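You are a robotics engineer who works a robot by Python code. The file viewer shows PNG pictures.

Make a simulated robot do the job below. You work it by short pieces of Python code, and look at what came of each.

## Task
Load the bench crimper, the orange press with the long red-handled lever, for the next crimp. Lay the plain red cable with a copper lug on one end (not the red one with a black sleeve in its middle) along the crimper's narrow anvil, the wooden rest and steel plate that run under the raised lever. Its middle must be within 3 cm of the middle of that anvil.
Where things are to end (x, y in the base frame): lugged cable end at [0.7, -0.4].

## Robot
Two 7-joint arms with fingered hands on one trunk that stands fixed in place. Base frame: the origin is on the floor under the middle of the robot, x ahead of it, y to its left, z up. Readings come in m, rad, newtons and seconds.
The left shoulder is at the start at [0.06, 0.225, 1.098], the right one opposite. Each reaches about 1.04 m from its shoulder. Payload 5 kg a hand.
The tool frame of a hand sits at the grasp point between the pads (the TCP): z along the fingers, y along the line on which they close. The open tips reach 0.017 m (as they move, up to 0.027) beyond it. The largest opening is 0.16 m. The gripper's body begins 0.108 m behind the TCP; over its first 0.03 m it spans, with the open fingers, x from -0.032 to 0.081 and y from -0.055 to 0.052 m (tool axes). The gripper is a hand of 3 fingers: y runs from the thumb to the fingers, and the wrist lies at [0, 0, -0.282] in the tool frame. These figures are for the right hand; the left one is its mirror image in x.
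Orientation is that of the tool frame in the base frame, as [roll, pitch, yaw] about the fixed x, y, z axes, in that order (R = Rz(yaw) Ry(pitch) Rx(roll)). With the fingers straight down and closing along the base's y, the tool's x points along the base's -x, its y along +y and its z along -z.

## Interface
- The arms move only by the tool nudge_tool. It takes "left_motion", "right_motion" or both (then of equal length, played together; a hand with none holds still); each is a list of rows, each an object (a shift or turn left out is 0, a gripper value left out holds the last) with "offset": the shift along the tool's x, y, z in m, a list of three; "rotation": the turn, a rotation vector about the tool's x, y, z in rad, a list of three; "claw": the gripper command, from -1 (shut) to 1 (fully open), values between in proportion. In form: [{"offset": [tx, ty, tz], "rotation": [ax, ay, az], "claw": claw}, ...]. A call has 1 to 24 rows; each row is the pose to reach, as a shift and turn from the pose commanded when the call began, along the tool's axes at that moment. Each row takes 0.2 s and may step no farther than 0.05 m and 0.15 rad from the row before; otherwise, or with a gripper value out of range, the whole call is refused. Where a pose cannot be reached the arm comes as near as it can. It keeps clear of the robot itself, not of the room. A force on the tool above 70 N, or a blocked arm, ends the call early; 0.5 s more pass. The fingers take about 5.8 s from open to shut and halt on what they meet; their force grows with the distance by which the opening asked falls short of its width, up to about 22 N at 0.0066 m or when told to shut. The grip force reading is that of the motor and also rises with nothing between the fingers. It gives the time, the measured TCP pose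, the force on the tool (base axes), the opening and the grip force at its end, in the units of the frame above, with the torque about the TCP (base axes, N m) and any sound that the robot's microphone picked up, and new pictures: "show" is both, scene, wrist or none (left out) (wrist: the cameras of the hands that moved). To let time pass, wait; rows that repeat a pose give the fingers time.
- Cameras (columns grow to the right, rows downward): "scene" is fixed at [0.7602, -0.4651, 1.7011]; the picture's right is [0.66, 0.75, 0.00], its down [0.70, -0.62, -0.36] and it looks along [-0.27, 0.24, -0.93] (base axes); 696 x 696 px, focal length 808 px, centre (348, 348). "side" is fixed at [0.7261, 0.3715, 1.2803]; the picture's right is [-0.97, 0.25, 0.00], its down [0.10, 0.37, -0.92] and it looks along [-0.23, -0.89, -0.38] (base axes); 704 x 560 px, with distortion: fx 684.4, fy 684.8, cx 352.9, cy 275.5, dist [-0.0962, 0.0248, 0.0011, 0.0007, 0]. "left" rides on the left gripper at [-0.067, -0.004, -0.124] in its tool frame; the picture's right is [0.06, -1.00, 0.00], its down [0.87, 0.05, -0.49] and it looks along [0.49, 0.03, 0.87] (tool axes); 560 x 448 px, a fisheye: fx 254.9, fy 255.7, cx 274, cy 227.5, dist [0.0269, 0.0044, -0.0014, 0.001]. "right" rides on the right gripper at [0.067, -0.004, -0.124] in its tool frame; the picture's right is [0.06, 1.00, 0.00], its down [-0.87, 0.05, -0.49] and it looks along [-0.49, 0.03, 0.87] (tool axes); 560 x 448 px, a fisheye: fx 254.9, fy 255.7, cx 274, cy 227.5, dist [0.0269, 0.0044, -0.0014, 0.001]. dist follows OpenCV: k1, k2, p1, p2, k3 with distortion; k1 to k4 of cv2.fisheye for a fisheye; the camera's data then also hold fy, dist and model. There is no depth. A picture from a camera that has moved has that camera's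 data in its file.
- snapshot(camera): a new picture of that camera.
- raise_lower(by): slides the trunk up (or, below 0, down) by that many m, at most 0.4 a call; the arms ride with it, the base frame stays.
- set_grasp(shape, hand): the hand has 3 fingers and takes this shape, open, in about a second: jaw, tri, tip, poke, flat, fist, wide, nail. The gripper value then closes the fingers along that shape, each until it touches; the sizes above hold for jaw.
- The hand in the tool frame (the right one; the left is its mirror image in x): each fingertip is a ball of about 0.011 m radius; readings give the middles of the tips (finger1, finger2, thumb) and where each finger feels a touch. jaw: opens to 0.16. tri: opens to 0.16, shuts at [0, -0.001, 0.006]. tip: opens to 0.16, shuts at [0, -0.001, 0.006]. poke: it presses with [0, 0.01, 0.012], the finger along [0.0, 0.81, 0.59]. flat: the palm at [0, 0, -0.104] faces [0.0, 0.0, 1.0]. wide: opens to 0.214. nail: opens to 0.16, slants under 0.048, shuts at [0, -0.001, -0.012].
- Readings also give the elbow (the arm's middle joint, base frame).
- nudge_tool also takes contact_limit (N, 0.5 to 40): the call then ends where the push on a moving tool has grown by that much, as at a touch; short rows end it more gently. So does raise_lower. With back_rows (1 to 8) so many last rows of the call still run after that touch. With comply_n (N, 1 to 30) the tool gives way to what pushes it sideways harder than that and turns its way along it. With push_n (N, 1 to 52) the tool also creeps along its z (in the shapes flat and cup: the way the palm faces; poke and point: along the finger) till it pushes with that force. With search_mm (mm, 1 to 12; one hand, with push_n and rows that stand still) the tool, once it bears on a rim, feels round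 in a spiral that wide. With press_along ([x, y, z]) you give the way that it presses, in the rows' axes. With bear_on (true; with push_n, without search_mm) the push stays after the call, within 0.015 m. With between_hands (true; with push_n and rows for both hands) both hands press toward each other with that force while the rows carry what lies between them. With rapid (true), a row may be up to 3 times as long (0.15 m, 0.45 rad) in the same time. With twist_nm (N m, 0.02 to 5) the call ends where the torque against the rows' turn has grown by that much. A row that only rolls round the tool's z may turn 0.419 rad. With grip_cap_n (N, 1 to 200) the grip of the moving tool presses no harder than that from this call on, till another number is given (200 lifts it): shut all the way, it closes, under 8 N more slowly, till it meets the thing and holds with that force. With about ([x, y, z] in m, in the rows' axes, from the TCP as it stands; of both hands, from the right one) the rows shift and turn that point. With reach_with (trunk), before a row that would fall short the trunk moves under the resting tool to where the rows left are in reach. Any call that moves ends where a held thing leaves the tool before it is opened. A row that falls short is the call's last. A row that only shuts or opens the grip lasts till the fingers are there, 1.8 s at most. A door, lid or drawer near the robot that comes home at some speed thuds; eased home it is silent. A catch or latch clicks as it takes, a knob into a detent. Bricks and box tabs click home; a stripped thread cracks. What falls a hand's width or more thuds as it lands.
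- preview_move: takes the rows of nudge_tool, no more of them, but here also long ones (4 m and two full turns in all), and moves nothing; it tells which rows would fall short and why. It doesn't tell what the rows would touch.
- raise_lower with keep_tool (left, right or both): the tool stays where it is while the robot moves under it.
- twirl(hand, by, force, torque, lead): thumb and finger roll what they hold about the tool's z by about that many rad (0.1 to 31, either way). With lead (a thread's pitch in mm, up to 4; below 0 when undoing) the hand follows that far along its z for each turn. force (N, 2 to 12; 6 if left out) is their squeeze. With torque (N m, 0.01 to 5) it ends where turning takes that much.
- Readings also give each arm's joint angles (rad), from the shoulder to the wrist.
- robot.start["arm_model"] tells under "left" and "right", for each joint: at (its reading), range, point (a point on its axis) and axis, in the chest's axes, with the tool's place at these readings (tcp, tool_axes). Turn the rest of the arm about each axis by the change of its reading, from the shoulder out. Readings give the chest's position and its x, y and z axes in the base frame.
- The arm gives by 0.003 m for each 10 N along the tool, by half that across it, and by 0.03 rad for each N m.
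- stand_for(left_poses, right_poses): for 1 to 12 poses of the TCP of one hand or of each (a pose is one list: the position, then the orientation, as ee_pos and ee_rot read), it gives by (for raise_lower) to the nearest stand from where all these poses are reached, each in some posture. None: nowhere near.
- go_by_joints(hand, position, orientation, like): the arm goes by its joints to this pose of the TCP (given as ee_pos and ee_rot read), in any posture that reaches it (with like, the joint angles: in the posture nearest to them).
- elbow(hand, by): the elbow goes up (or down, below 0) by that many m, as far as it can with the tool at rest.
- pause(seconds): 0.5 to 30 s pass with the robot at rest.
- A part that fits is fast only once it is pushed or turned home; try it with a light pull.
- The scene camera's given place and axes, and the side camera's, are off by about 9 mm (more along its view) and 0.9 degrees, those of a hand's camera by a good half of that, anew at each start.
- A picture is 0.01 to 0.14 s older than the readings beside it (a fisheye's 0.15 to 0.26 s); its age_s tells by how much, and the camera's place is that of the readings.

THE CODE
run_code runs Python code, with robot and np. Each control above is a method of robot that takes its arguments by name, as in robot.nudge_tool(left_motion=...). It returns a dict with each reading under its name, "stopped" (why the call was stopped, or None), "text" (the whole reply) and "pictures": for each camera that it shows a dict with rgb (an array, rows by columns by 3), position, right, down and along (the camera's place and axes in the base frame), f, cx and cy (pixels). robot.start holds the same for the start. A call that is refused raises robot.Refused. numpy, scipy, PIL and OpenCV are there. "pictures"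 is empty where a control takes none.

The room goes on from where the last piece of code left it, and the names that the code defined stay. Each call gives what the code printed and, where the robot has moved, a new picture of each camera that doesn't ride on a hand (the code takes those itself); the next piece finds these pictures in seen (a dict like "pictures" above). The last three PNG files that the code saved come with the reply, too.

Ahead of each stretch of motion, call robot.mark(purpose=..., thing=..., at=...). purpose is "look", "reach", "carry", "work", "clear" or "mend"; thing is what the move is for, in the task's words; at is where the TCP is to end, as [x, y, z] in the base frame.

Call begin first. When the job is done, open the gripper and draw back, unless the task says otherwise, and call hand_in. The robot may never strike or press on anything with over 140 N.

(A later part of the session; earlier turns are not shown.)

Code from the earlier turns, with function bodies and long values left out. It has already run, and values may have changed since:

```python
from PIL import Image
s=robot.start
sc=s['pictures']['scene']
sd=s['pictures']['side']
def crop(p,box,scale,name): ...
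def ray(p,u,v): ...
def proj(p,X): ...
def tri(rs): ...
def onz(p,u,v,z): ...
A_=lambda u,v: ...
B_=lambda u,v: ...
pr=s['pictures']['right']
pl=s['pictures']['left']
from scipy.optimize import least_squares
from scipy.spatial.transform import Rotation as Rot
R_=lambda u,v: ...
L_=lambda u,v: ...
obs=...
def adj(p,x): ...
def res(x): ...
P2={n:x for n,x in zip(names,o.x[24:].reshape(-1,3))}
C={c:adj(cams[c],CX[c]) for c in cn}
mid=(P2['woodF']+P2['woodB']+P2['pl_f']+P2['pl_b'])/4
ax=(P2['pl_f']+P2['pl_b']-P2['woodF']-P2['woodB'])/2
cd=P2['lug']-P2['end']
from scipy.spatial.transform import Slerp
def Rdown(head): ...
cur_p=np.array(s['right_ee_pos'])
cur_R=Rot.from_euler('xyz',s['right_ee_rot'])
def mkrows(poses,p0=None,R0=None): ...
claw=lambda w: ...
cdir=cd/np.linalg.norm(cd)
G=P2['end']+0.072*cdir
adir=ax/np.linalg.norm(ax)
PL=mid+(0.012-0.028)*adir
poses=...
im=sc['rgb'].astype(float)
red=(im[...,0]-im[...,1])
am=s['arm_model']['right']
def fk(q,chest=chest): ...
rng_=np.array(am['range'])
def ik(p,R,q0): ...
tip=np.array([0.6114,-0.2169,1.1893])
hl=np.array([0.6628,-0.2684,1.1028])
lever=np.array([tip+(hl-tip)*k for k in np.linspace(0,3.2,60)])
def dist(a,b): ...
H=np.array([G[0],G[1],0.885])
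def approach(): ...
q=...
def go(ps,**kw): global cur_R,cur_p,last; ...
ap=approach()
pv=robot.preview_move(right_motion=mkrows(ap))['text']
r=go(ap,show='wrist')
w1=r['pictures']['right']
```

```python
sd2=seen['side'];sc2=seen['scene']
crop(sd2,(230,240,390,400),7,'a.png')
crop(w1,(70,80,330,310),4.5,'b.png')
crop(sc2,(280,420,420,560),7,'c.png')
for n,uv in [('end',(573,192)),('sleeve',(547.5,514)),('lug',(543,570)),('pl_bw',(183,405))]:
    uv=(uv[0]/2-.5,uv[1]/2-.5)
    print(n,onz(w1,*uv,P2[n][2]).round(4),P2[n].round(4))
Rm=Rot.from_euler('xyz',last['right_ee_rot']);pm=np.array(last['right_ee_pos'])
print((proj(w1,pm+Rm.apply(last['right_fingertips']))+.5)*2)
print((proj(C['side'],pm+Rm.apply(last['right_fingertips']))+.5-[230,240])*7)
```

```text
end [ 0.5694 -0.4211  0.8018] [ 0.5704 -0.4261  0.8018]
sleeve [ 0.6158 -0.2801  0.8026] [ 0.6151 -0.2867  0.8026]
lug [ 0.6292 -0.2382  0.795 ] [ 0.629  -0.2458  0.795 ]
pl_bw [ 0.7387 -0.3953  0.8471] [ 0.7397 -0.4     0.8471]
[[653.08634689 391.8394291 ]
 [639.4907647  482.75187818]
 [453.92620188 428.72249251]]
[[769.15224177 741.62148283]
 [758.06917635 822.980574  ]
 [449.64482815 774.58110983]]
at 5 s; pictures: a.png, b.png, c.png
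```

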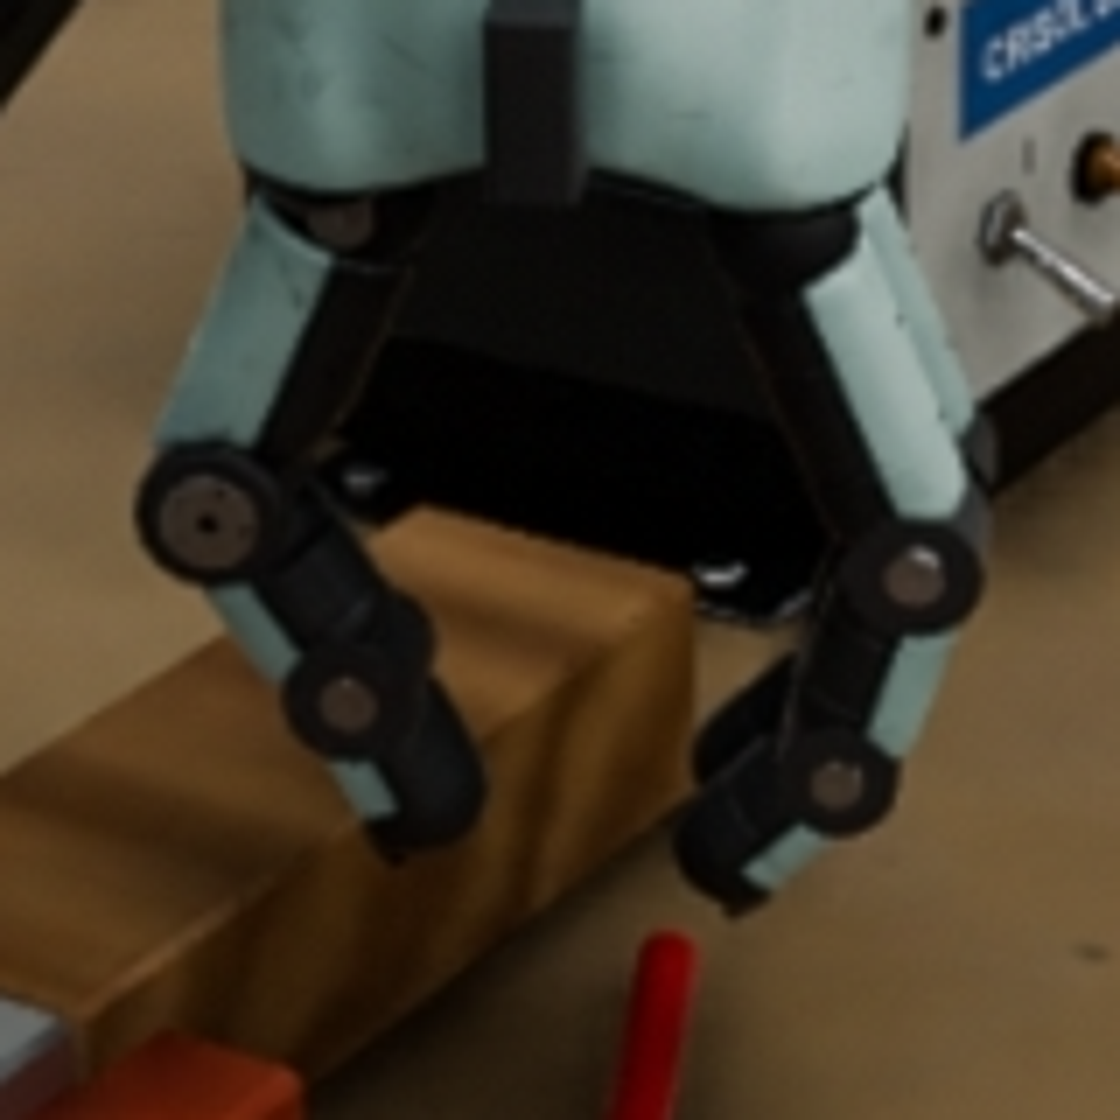

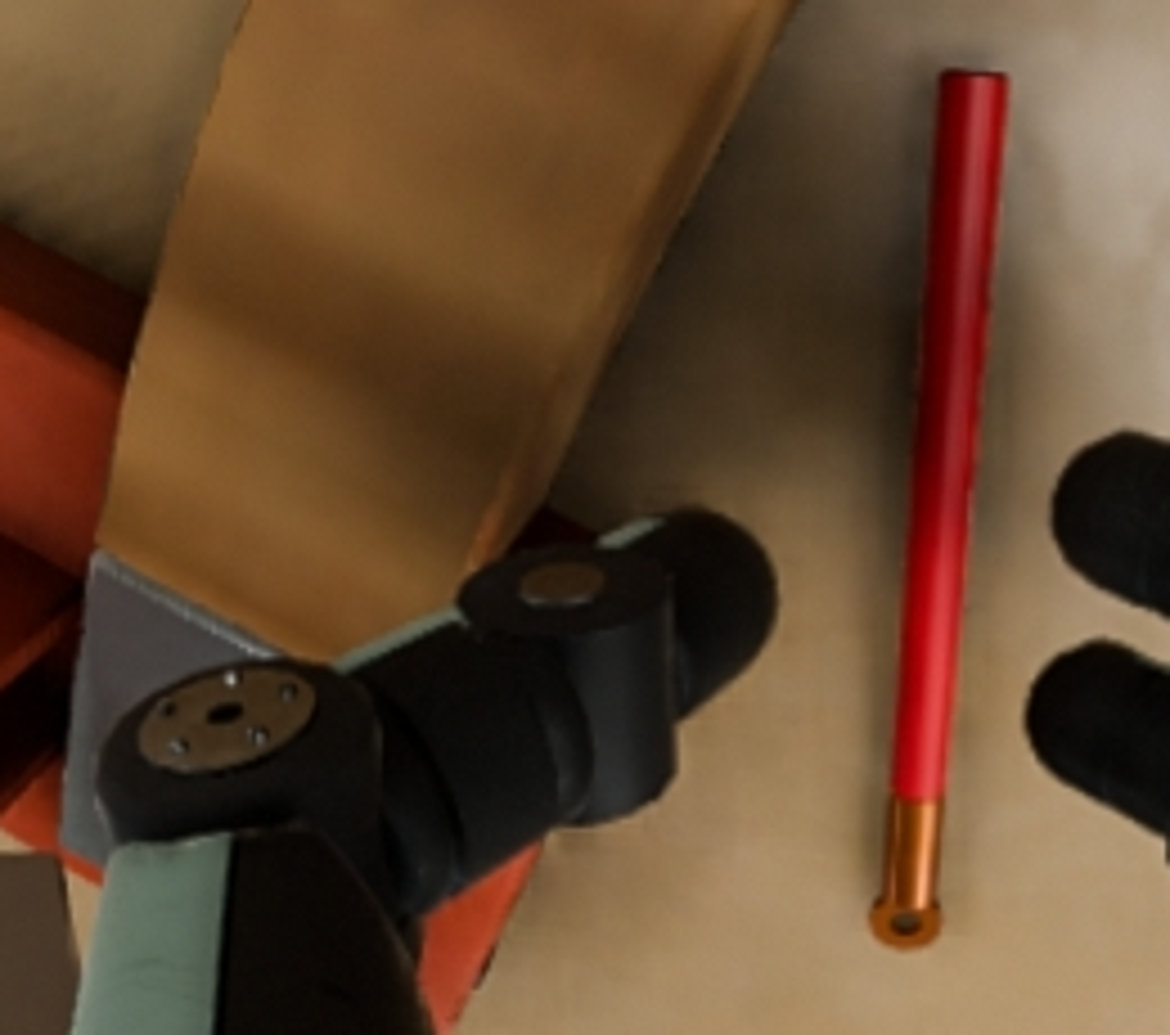

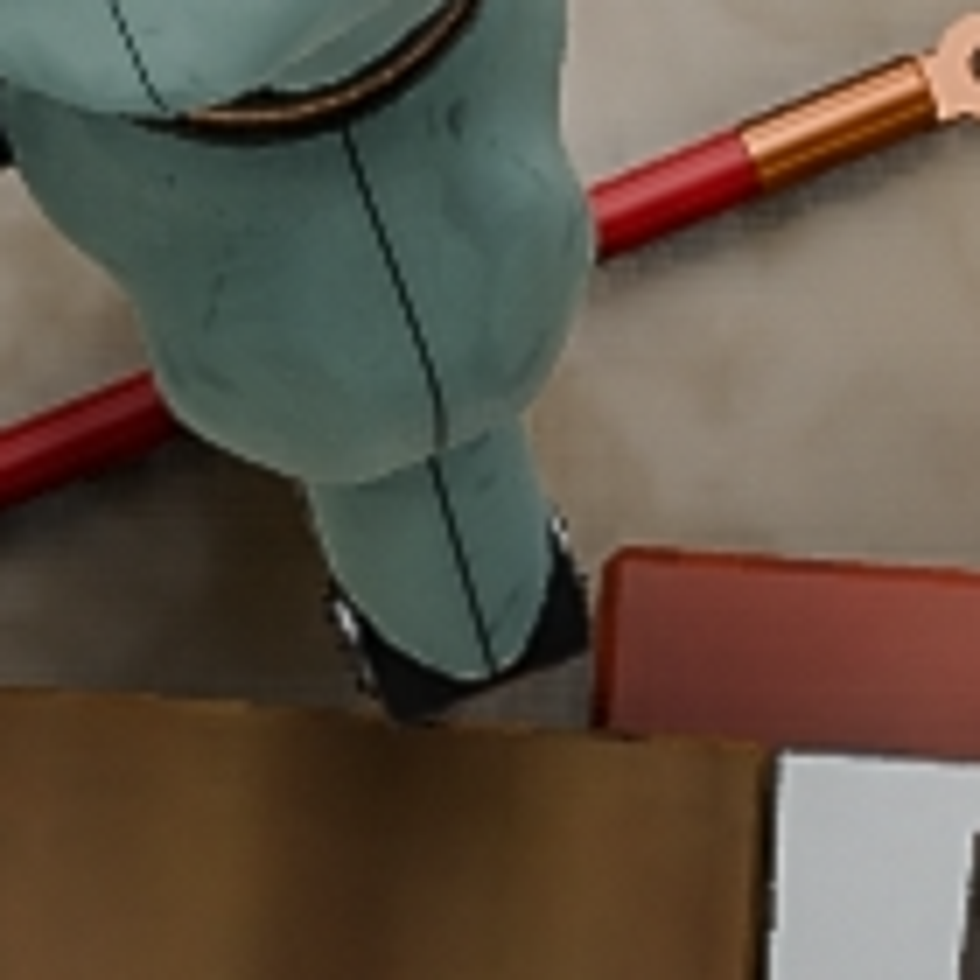

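```python
W_=lambda u,v:(70+u/4.5-.5,80+v/4.5-.5);S2=lambda u,v:(230+u/7-.5,240+v/7-.5)
def adjc(p,x):
    B=np.c_[p['right'],p['down'],p['along']];return adj(p,np.r_[B@x[:3],B@x[3:]])
views={'scene':(sc,0),'side':(sd,1),'right':(pr,2),'left':(pl,3),'w1':(w1,2)}
obs2=obs+[('end','w1',W_(974,76)),('sleeve','w1',W_(918,795)),('lug','w1',W_(906,920)),('pl_bw','w1',W_(96,551)),
 ('pipA','w1',W_(226,713)),('pipA','scene',(280+345/7-.5,420+622/7-.5)),('pipB','side',S2(208,523)),('pipB','scene',(280+560/7-.5,420+535/7-.5)),
 ('bolt','w1',(41/2-.5,283/2-.5)),('bolt','right',R_(258,532)),('brown','w1',(391/2-.5,745/2-.5)),('brown','scene',(627,448.5))]
tipsW=pm+Rm.apply(last['right_fingertips'])
known=[(tipsW[0],'w1',W_(1130,512)),(tipsW[1],'w1',W_(1100,715)),(tipsW[2],'w1',W_(693,593)),(tipsW[1],'side',S2(738,843)),(tipsW[0],'side',S2(755,755)),(tipsW[2],'side',S2(422,783))]
names=sorted({o[0] for o in obs2})
X0=np.array([tri([ray(views[c][0],*uv) for k,c,uv in obs2 if k==n])[0] for n in names])
def res(x):
    r=[]
    for i in range(4):
        xx=x[6*i:6*i+6];f=1 if i<2 else .55
        r+=list(xx[:3]/(np.array([.005,.005,.009])*f))+list(xx[3:]/(.009*f))
    Cc={c:adjc(p,x[6*i:6*i+6]) for c,(p,i) in views.items()}
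    X=x[24:].reshape(-1,3)
    for k,c,uv in obs2:r+=list((proj(Cc[c],X[names.index(k)])[0]-uv)/.8)
    for k,c,uv in known:r+=list((proj(Cc[c],k)[0]-uv)/1.2)
    z=[X[names.index(k)][2] for k in('woodF','woodB','pl_fw','pl_f','pl_b','pl_bw')]
    r+=list((z-np.mean(z))/.001)
    return np.array(r)
o=least_squares(res,np.r_[np.zeros(24),X0.ravel()],x_scale=.01,loss='soft_l1')
print(o.cost,o.x[:24].reshape(4,6).round(4));XC=o.x[:24].reshape(4,6)
P3={n:x for n,x in zip(names,o.x[24:].reshape(-1,3))}
for n in names:print(n,P3[n].round(4),'tool',Rm.inv().apply(P3[n]-pm).round(4))
C3={c:adjc(p,XC[i]) for c,(p,i) in views.items()}
def ontoolx(cam,uv,x):
    o_,d=ray(cam,*uv);o_=Rm.inv().apply(o_-pm);d=Rm.inv().apply(d);return o_+d*(x-o_[0])/d[0]
for n,uv,x in[('pip',(208,523),-.015),('pip out',(136,515),-.014),('dip',(346,705),-.0135),('dip out',(282,700),-.0125),('mcp',(338,215),-.016),('nail',(395,862),0),('fnail',(735,915),-.015)]:print(n,ontoolx(C3['side'],S2(*uv),x).round(4))
print(ontoolx(C3['w1'],W_(226,713),.015),ontoolx(C3['w1'],W_(563,582),.0135),ontoolx(C3['w1'],W_(459,600),.0125))
```

```text
22.75328002780913 [[ 0.0006  0.0057  0.0187  0.0041 -0.0079 -0.012 ]
 [-0.0003 -0.0024 -0.004   0.0017 -0.0082  0.0052]
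 [ 0.0017  0.0019 -0.003   0.0025  0.0056 -0.0002]
 [-0.0005  0.0032 -0.0008 -0.003  -0.0014  0.0084]]
base1 [ 0.6492 -0.3444  0.8369] tool [-0.0308 -0.0488  0.046 ]
base2 [ 0.7394 -0.254   0.8365] tool [-0.1446 -0.1067  0.0461]
bolt [ 0.8222 -0.4794  0.8256] tool [ 0.0443 -0.255   0.0583]
brown [ 0.7912 -0.0886  0.8115] tool [-0.318  -0.105   0.0704]
btip [ 0.3795 -0.4848  0.8023] tool [0.1857 0.1647 0.0806]
end [ 0.5672 -0.4203  0.8074] tool [0.0666 0.0059 0.0756]
grey [ 0.862  -0.1582  0.8098] tool [-0.2735 -0.1938  0.0726]
lug [ 0.6253 -0.2417  0.8011] tool [-0.1212  0.0057  0.0812]
pipA [ 0.6457 -0.3919  0.9365] tool [ 0.0159 -0.0604 -0.0534]
pipB [ 0.6557 -0.3626  0.9357] tool [-0.0151 -0.0609 -0.0527]
pl_b [ 0.7898 -0.3403  0.8513] tool [-0.0779 -0.1814  0.0318]
pl_bw [ 0.7349 -0.3949  0.8516] tool [-0.0091 -0.1459  0.0317]
pl_f [ 0.7426 -0.2927  0.8501] tool [-0.1086 -0.1218  0.0327]
pl_fw [ 0.6879 -0.3477  0.8512] tool [-0.0395 -0.0866  0.0318]
sleeve [ 0.6117 -0.2823  0.8087] tool [-0.0784  0.0061  0.0738]
white [ 0.9322 -0.2275  0.8076] tool [-0.2293 -0.2819  0.0753]
woodB [ 0.5944 -0.5351  0.8511] tool [ 0.1676 -0.0554  0.0325]
woodF [ 0.547  -0.4881  0.8511] tool [0.1375 0.0041 0.0323]
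ytip [ 0.4148 -0.5197  0.804 ] tool [0.2081 0.1203 0.0792]
pip [-0.015  -0.0617 -0.0525]
pip out [-0.014  -0.0743 -0.0532]
dip [-0.0135 -0.04   -0.0176]
dip out [-0.0125 -0.0513 -0.0177]
mcp [-0.016  -0.0366 -0.1097]
nail [ 0.     -0.0353  0.0209]
fnail [-0.015   0.0267  0.0208]
[ 0.015      -0.06154286 -0.05194975] [ 0.0135     -0.0383559  -0.01997856] [ 0.0125     -0.04924205 -0.02339529]
at 5 s; pictures: none, as the robot has not moved
```

```python
mid=(P3['woodF']+P3['woodB']+P3['pl_f']+P3['pl_b'])/4
ax=(P3['pl_f']+P3['pl_b']-P3['woodF']-P3['woodB'])/2;ax[2]=0;adir=ax/np.linalg.norm(ax);tdir=np.array([-adir[1],adir[0],0])
cd=P3['lug']-P3['end'];cd[2]=0;cdir=cd/np.linalg.norm(cd)
ha=np.degrees(np.arctan2(adir[1],adir[0]));hc=np.degrees(np.arctan2(cdir[1],cdir[0]))
G=P3['end']+0.081*cdir
gap=(onz(C3['scene'],446,365,1.11)-onz(C3['scene'],385,360,1.165))@adir-(G-pm)@adir
print(mid,ha,hc,G,'gap wrist-lever',gap)
assert gap>0.02
cur_p=pm.copy();cur_R=Rm
Rg=Rdown(hc);sl=Slerp([0,1],Rot.concatenate([cur_R,Rg]))
sm=lambda u:(lambda v:v*v*(3-2*v))(min(1,max(0,u)))
ps=[]
for i in range(1,8):
    u=i/7;p=cur_p+(G-cur_p)*sm(u/0.6);p[2]=cur_p[2]+(0.826-cur_p[2])*sm(u)
    ps.append((p,sl(sm(u/0.6)),claw(0.027)))
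robot.mark(purpose='reach',thing='plain red cable with a copper lug',at=[float(G[0]),float(G[1]),0.817])
r=go(ps,show='wrist');w2=r['pictures']['right']
Image.fromarray(w2['rgb']).resize((1120,896),Image.BICUBIC).save('r0.png')
if r['stopped'] is None and np.linalg.norm(r['right_contact_force'])<3:
    r=go([([G[0],G[1],0.826-0.0015*i],Rg,None) for i in range(1,11)],contact_limit=2.5,show='wrist')
    w3=r['pictures']['right']
    Image.fromarray(w3['rgb']).resize((1120,896),Image.BICUBIC).save('r.png')
```

```text
[ 0.66844233 -0.41405109  0.85090919] 44.92616273564525 71.99027551747186 [ 0.59224819 -0.34329598  0.807411  ] gap wrist-lever 0.03702061108652504
time: 7.0
right_ee_pos: [0.5914, -0.3444, 0.8271]
right_ee_rot: [3.136, -0.001, -1.886]
right_contact_force: [0.4, -0.9, 0.2]
right_torque: [0.02, -0.02, 0.0]
right_grip_width: 0.0273
right_gripper_force: 0.0
right_shape: jaw
right_fingertips: [[0.0149, 0.0233, 0.0065], [-0.0141, 0.0242, 0.0063], [0.0005, -0.0262, 0.0056]]
right_joint angles: [0.391, 0.686, 0.267, 1.745, -0.99, 0.949, -2.723]
right_elbow: [0.3266, -0.4162, 1.3325]
right joints allow a turn about the tool's z of: [6.283, -0.349]
trunk travel left (down, up): [-0.486, 0.104]
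chest position: [-0.0001, 0.0001, 1.0984]
chest axes: [[1.0, 0.0, 0.0], [0.0, 1.0, 0.0001], [0.0, -0.0001, 1.0]]
stopped None
time: 9.3
right_ee_pos: [0.5921, -0.3441, 0.8184]
right_ee_rot: [3.138, 0.001, -1.884]
right_contact_force: [0.3, -0.3, 0.9]
right_torque: [-0.03, -0.04, 0.0]
right_grip_width: 0.0273
right_gripper_force: 0.1
right_shape: jaw
right_fingertips: [[0.0149, 0.0233, 0.0065], [-0.0141, 0.0242, 0.0063], [0.0008, -0.0256, 0.0056]]
right_touch: [-, -, [-0.0002, -0.0274, 0.0183]]
right_joint angles: [0.393, 0.703, 0.26, 1.745, -0.997, 0.93, -2.709]
right_elbow: [0.3312, -0.4169, 1.3287]
right joints allow a turn about the tool's z of: [6.283, -0.349]
trunk travel left (down, up): [-0.486, 0.104]
chest position: [-0.0001, 0.0001, 1.0983]
chest axes: [[1.0, 0.0, 0.0], [0.0, 1.0, 0.0001], [0.0, -0.0001, 1.0]]
stopped in row 9 (right hand): the force on the tool changed by as much as was asked; the commanded pose now lies on the row's line, as far along as the tool got
stopped stopped in row 9 (right hand): the force on the tool changed by as much as was asked; the commanded pose now lies on the row's line, as far along as the tool got
at 9 s; pictures: scene, side, r0.png, r.png
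```

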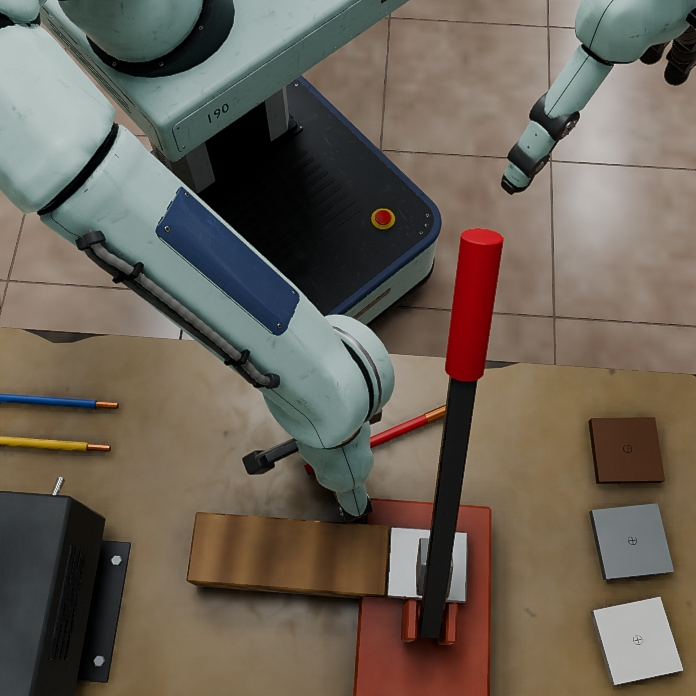

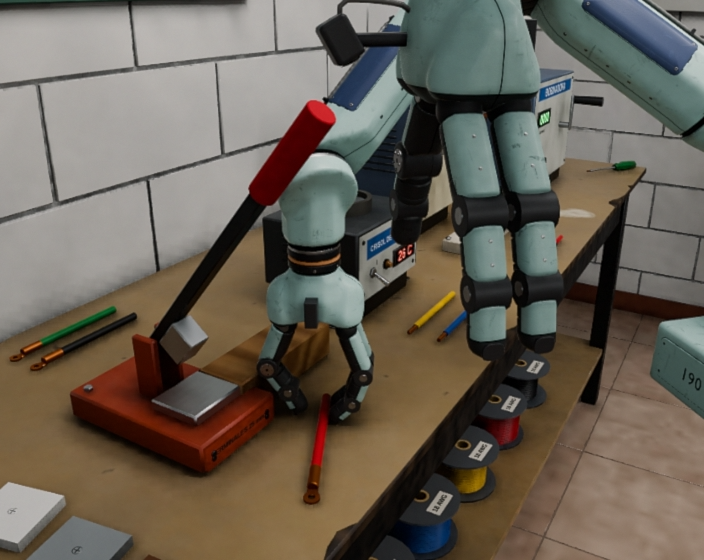

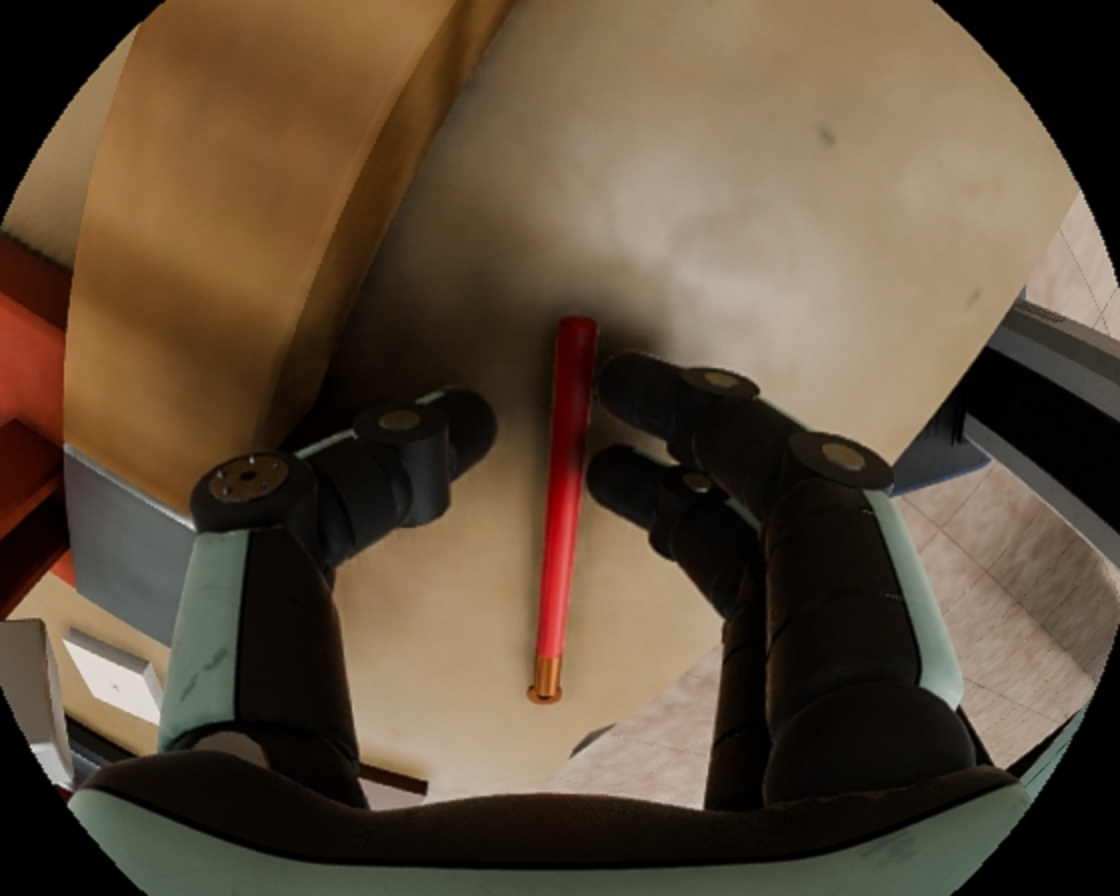

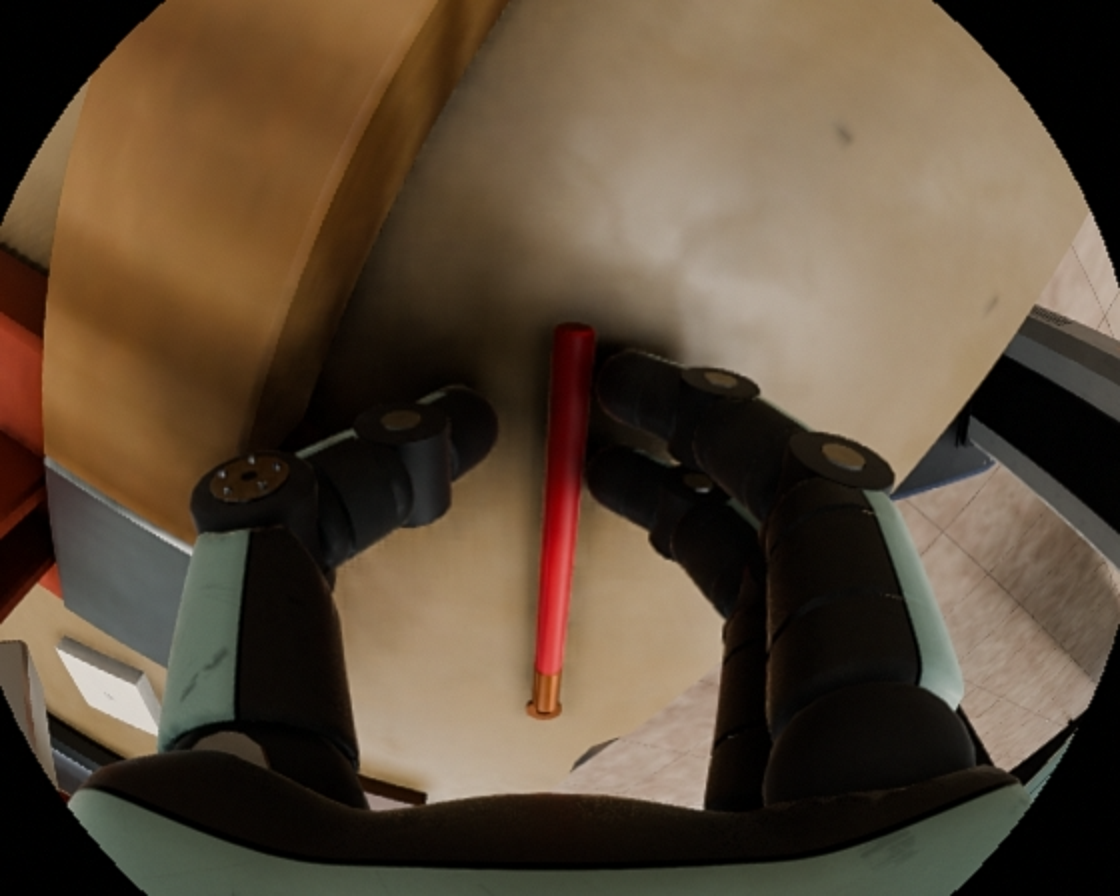

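```python
w4=robot.snapshot(camera='right')['pictures']['right'];l4=robot.snapshot(camera='left')['pictures']['left']
crop(w4,(190,140,370,380),4.5,'a.png');crop(l4,(360,0,545,165),6,'b.png');crop(seen['side'],(240,340,400,520),6,'c.png')
```

```text
at 9 s; pictures: a.png, b.png, c.png
```

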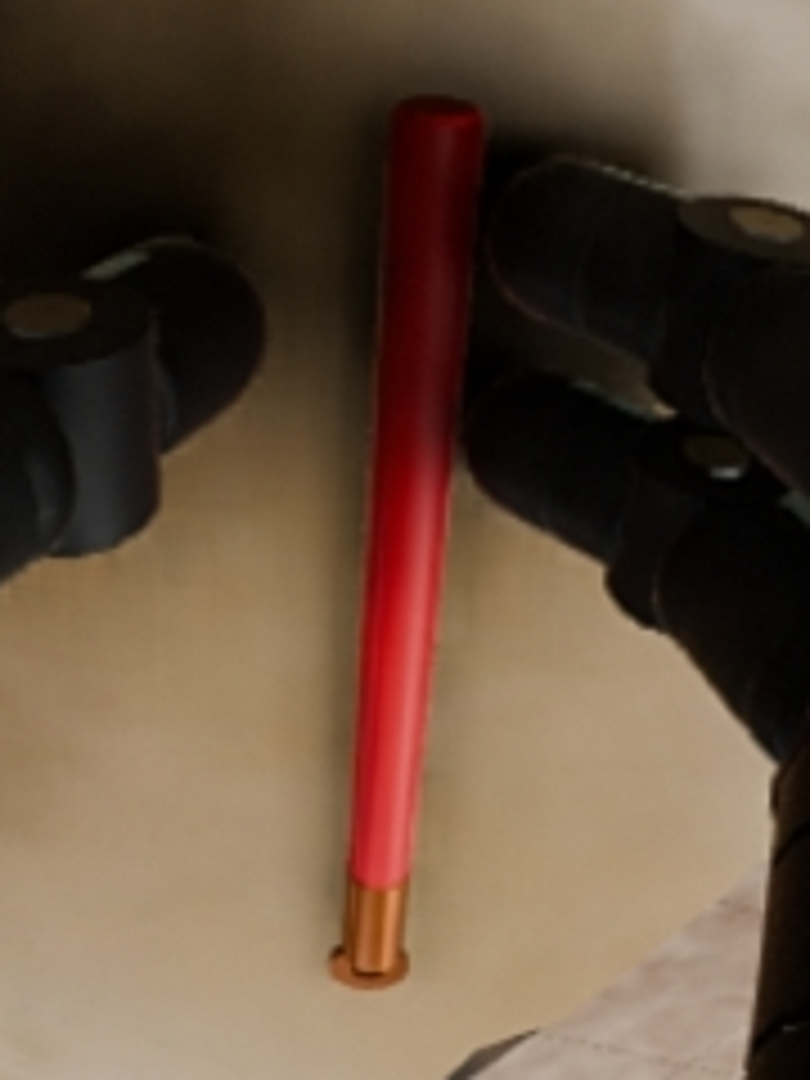

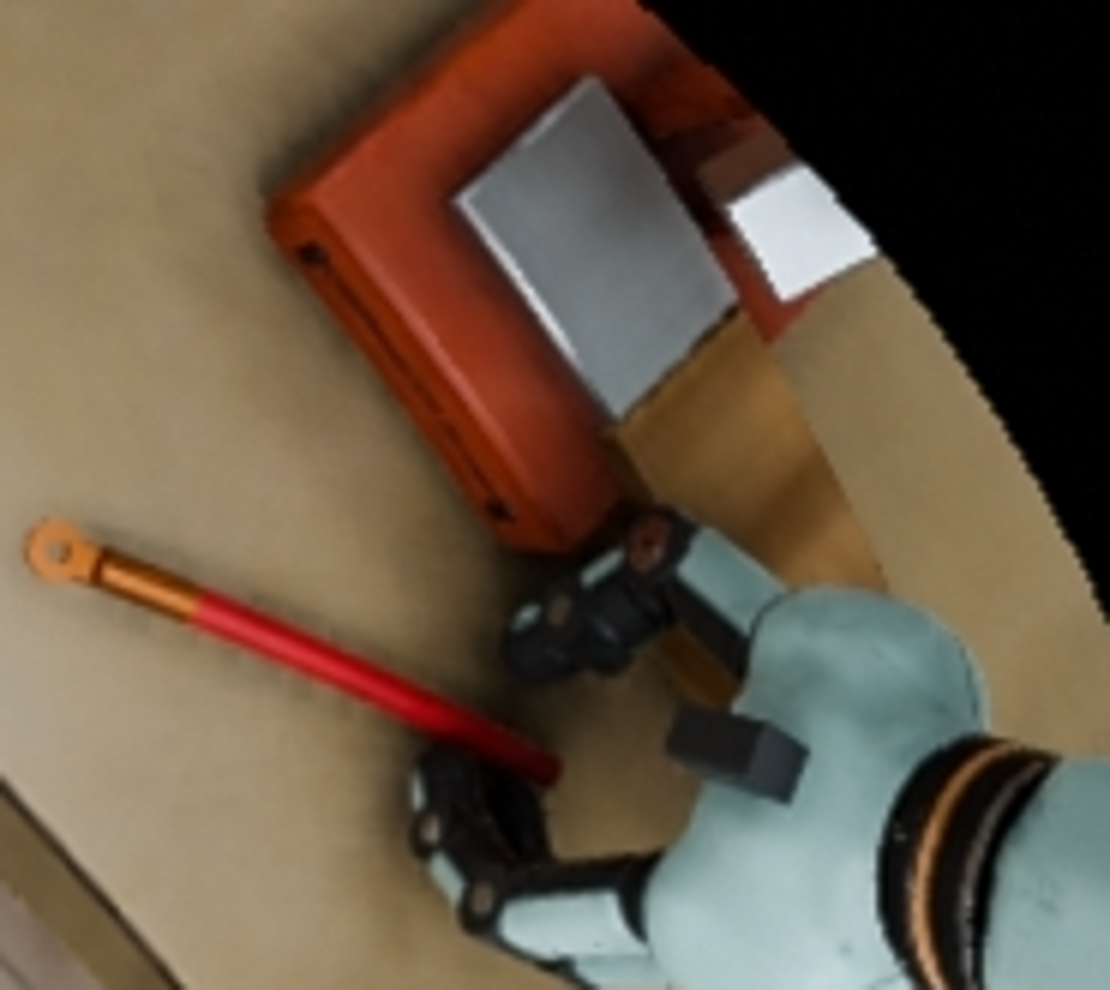

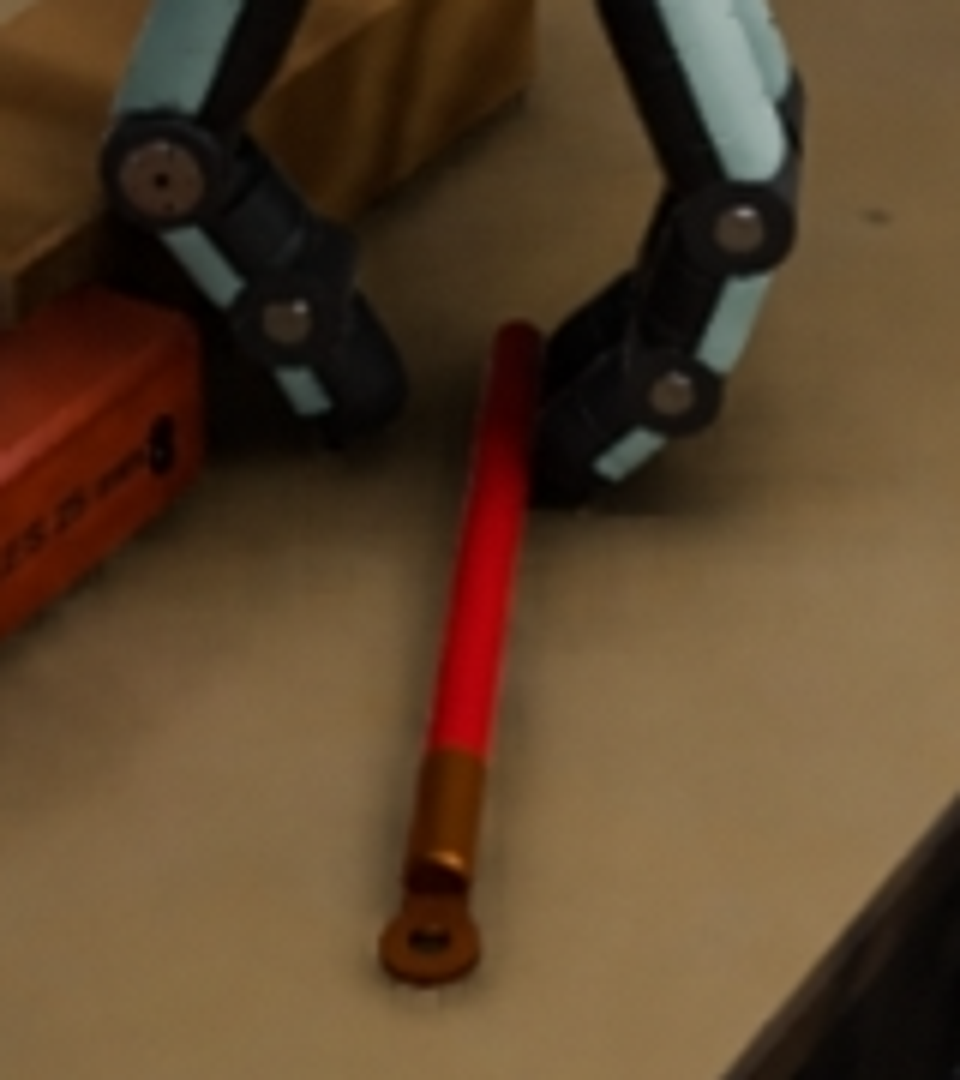

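```python
cw=adjc(w4,XC[2]);cl=adjc(l4,XC[3]);cs=C3['side']
W4=lambda u,v:(190+u/4.5-.5,140+v/4.5-.5);L4=lambda u,v:(360+u/6-.5,v/6-.5);S4=lambda u,v:(240+u/6-.5,340+v/6-.5)
Rm=Rot.from_euler('xyz',last['right_ee_rot']);pm=np.array(last['right_ee_pos'])
N={}
for n,rs in {'end':[ray(cw,*W4(439,112)),ray(cl,*L4(554,771)),ray(cs,*S4(519,342))],'sleeve':[ray(cw,*W4(379,875)),ray(cl,*L4(195,607)),ray(cs,*S4(455,772))],'lug':[ray(cl,*L4(58,550)),ray(cs,*S4(430,940))]}.items():
    X,e=tri(rs);N[n]=X;print(n,X.round(4),np.round(e,4),Rm.inv().apply(X-pm).round(4),'moved',(X-P3[n]).round(4))
for uv in[(439,112),(418,380),(379,875)]:print(Rm.inv().apply(onz(cw,*W4(*uv),0.8065)-pm).round(4))
print('gap',(onz(C3['scene'],447,375,1.105)-onz(C3['scene'],395,375,1.10))@adir)
crop(seen['scene'],(300,280,520,470),5,'a.png')
```

```text
end [ 0.5764 -0.3681  0.8064] [0.0024 0.0017 0.0013] [0.0277 0.0075 0.012 ] moved [ 0.0092  0.0522 -0.001 ]
sleeve [ 0.6188 -0.2289  0.8074] [0.0018 0.002  0.002 ] [-0.1178  0.01    0.0112] moved [ 0.0072  0.0533 -0.0013]
lug [ 0.633  -0.1897  0.8013] [0.0007 0.0007] [-0.1595  0.0086  0.0173] moved [0.0077 0.052  0.0001]
[0.0278 0.0099 0.0119]
[-0.0102  0.0102  0.0119]
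[-0.1201  0.0118  0.0121]
gap 0.039024352566667794
at 9 s; pictures: a.png
```

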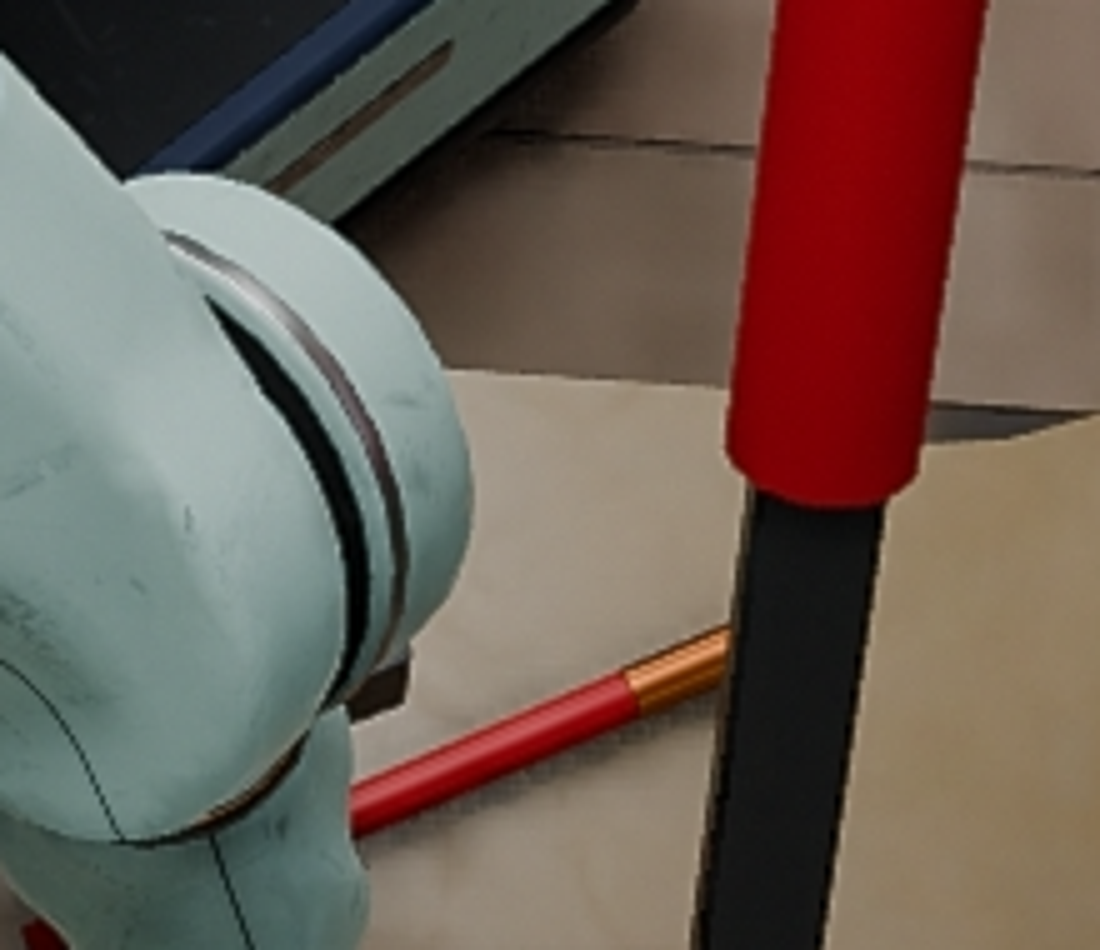

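```python
yv=Rg.apply([0,1,0])
G2=pm+0.042*cdir+0.008*yv
lean=Rot.from_rotvec([0,-np.radians(3),0])
Rg2=Rdown(hc+0.6)*lean
print('wrist shift along cable',(Rg2.apply([0,0,-.282]))@cdir)
assert Rg2.apply([0,0,-.282])@cdir<0
cur_R=Rg
sl=Slerp([0,1],Rot.concatenate([cur_R,Rg2]))
ps=[]
for i in range(1,11):
    u=i/10;p=pm+0.042*cdir*sm(u)+0.008*yv*sm(u/0.5);p[2]=pm[2]+0.005*min(1,u/0.2)-0.001*sm((u-.7)/.3)
    ps.append((p,sl(sm(u/0.7)),None))
for i in range(1,7):ps.append(([G2[0],G2[1],pm[2]+0.004-0.0011*i],Rg2,None))
robot.mark(purpose='mend',thing='plain red cable with a copper lug',at=[float(G2[0]),float(G2[1]),0.819])
r=go(ps,contact_limit=3,show='wrist');w5=r['pictures']['right']
crop(w5,(170,90,390,380),3.5,'a.png')
```

```text
wrist shift along cable -0.014757930429450337
time: 13.0
right_ee_pos: [0.5963, -0.2998, 0.8195]
right_ee_rot: [3.139, 0.051, -1.878]
right_contact_force: [-0.1, -0.3, 1.4]
right_torque: [-0.05, 0.04, 0.03]
right_grip_width: 0.0273
right_gripper_force: 0.0
right_shape: jaw
right_fingertips: [[0.0149, 0.0233, 0.0065], [-0.0141, 0.0242, 0.0063], [0.0008, -0.0256, 0.0056]]
right_touch: [[0.0216, 0.0227, 0.0184], -, -]
right_joint angles: [0.363, 0.714, 0.29, 1.768, -0.972, 0.892, -2.655]
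right_elbow: [0.3344, -0.4089, 1.3274]
right joints allow a turn about the tool's z of: [6.283, -0.349]
trunk travel left (down, up): [-0.486, 0.104]
chest position: [-0.0001, 0.0001, 1.0984]
chest axes: [[1.0, 0.0, -0.0001], [0.0, 1.0, 0.0001], [0.0001, -0.0001, 1.0]]
stopped in row 15 (right hand): the force on the tool changed by as much as was asked; the commanded pose now lies on the row's line, as far along as the tool got
stopped stopped in row 15 (right hand): the force on the tool changed by as much as was asked; the commanded pose now lies on the row's line, as far along as the tool got
at 13 s; pictures: scene, side, a.png
```

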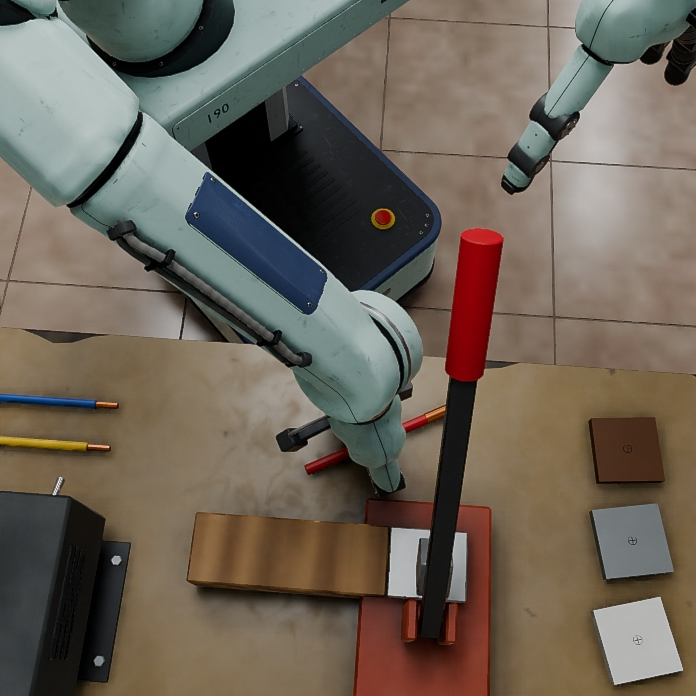

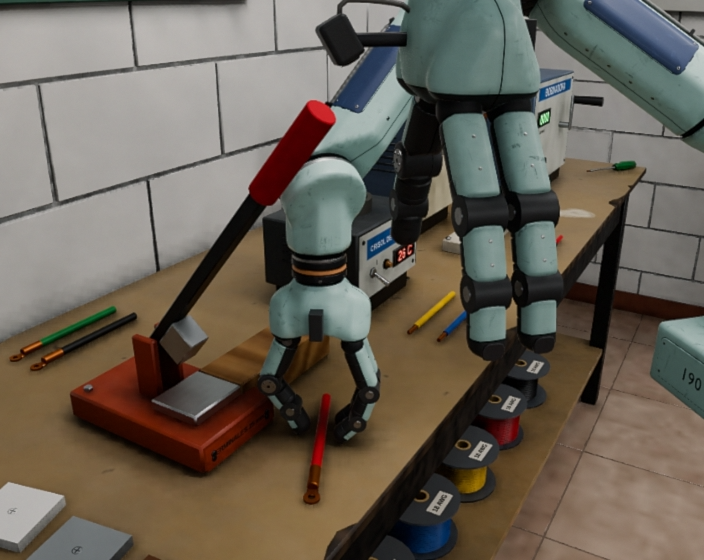

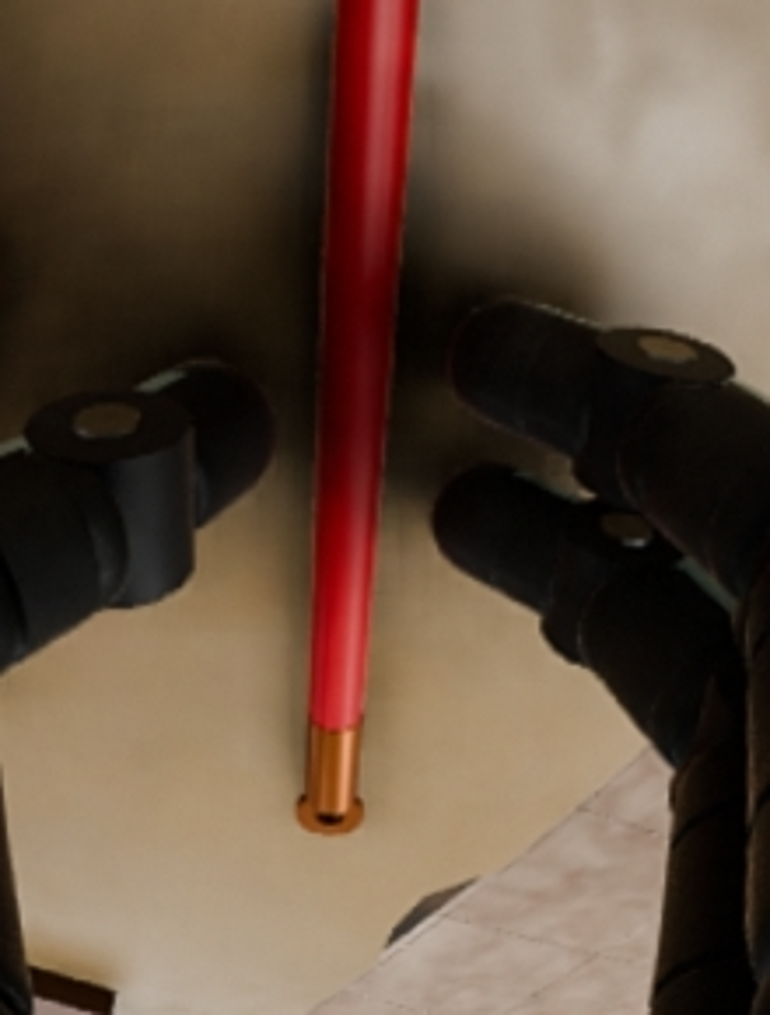

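```python
cur_R=Rg2
robot.mark(purpose='reach',thing='plain red cable with a copper lug',at=[float(v) for v in cur_p])
r=go([(cur_p.copy(),cur_R,-1)],grip_cap_n=10,show='wrist');w6=r['pictures']['right']
crop(w6,(170,50,390,380),3,'a.png')
```

```text
time: 14.5
right_ee_pos: [0.5963, -0.2999, 0.8191]
right_ee_rot: [3.139, 0.051, -1.878]
right_contact_force: [0.7, 0.0, 0.1]
right_mean force: [-0.17, 0.16, 0.92]
right_torque: [-0.02, 0.0, 0.01]
right_grip_width: 0.0107
right_gripper_force: 9.7
right_shape: jaw
right_fingertips: [[0.0154, 0.0133, 0.007], [-0.0147, 0.0139, 0.0063], [0.0007, -0.0165, 0.0041]]
right_touch: [[0.0161, 0.006, 0.0075], [-0.0146, 0.0061, 0.0065], [0.0001, -0.0067, 0.006]]
right_joint angles: [0.365, 0.714, 0.29, 1.768, -0.972, 0.89, -2.653]
right_elbow: [0.3344, -0.4089, 1.3274]
right joints allow a turn about the tool's z of: [6.283, -0.349]
trunk travel left (down, up): [-0.486, 0.104]
chest position: [-0.0001, 0.0001, 1.0983]
chest axes: [[1.0, 0.0, -0.0001], [0.0, 1.0, 0.0001], [0.0001, -0.0001, 1.0]]
stopped None
at 15 s; pictures: scene, side, a.png
```

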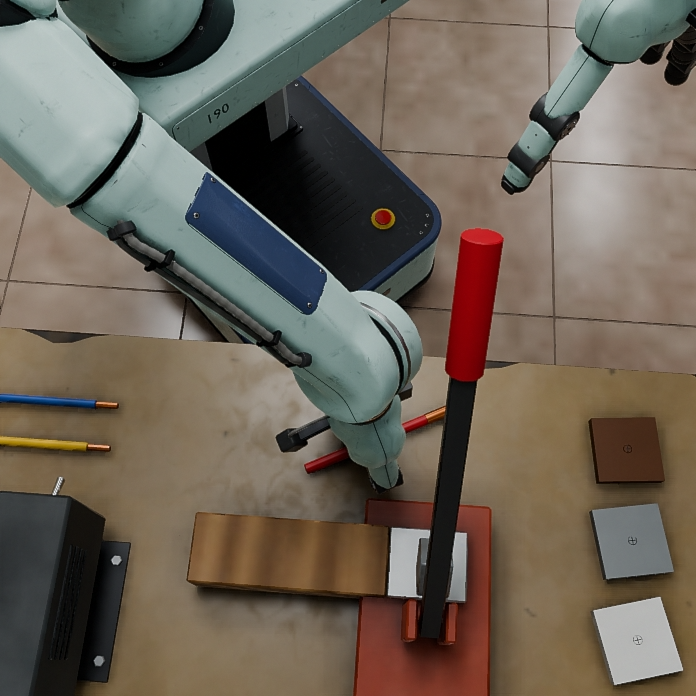

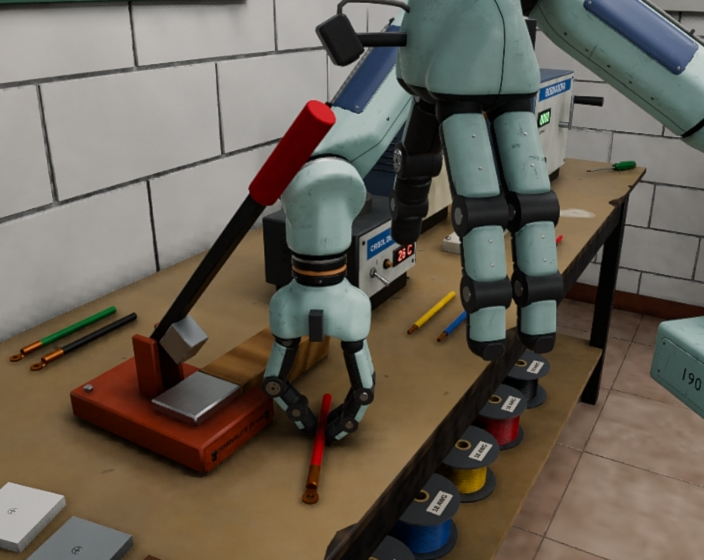

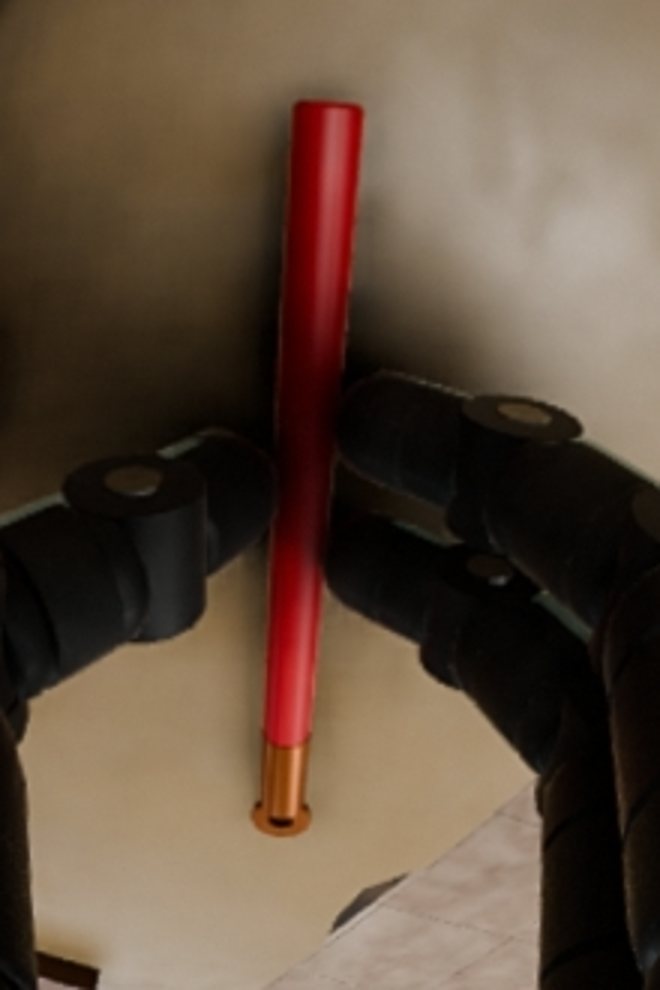

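```python
st=lambda s_,t_,z:np.r_[(mid+s_*adir+t_*tdir)[:2],z]
PL=st(-0.016,0,0.869)
robot.mark(purpose='carry',thing='plain red cable with a copper lug',at=[float(v) for v in PL])
p0=cur_p.copy();p3=st(-0.003,0.10,0.887);c1=p0+[0,0,0.035];c2=p3+0.4*(p0-p3);c2[2]=0.885
ps=[]
for i in range(1,11):
    w=sm(i/10);p=(1-w)**3*p0+3*w*(1-w)**2*c1+3*w*w*(1-w)*c2+w**3*p3
    ps.append((p,Rdown(hc+0.6-12*sm((i-2)/8))*lean,None))
r=go(ps,show='wrist');w7=r['pictures']['right']
crop(w7,(130,50,410,380),3,'a.png')
s7=robot.snapshot(camera='side')['pictures']['side'];crop(s7,(130,280,400,480),4,'b.png')
l7=robot.snapshot(camera='left')['pictures']['left'];crop(l7,(360,0,545,165),6,'c.png')
```

```text
time: 16.8
right_ee_pos: [0.5949, -0.3469, 0.8864]
right_ee_rot: [3.137, 0.057, -2.086]
right_contact_force: [0.0, 0.2, -0.6]
right_torque: [0.0, 0.0, -0.03]
right_grip_width: 0.0107
right_gripper_force: 9.8
right_shape: jaw
right_fingertips: [[0.0154, 0.0133, 0.007], [-0.0147, 0.0139, 0.0063], [0.0007, -0.0165, 0.0041]]
right_touch: [[0.0156, 0.0059, 0.0061], [-0.0151, 0.0057, 0.0072], [0.0002, -0.007, 0.0054]]
right_joint angles: [0.412, 0.585, 0.3, 1.73, -0.883, 1.014, -2.66]
right_elbow: [0.2922, -0.4188, 1.3608]
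right joints allow a turn about the tool's z of: [6.283, -0.349]
trunk travel left (down, up): [-0.486, 0.104]
chest position: [-0.0001, 0.0001, 1.0984]
chest axes: [[1.0, 0.0, -0.0001], [0.0, 1.0, 0.0001], [0.0001, -0.0001, 1.0]]
stopped None
at 17 s; pictures: scene, side, a.png, b.png, c.png
```

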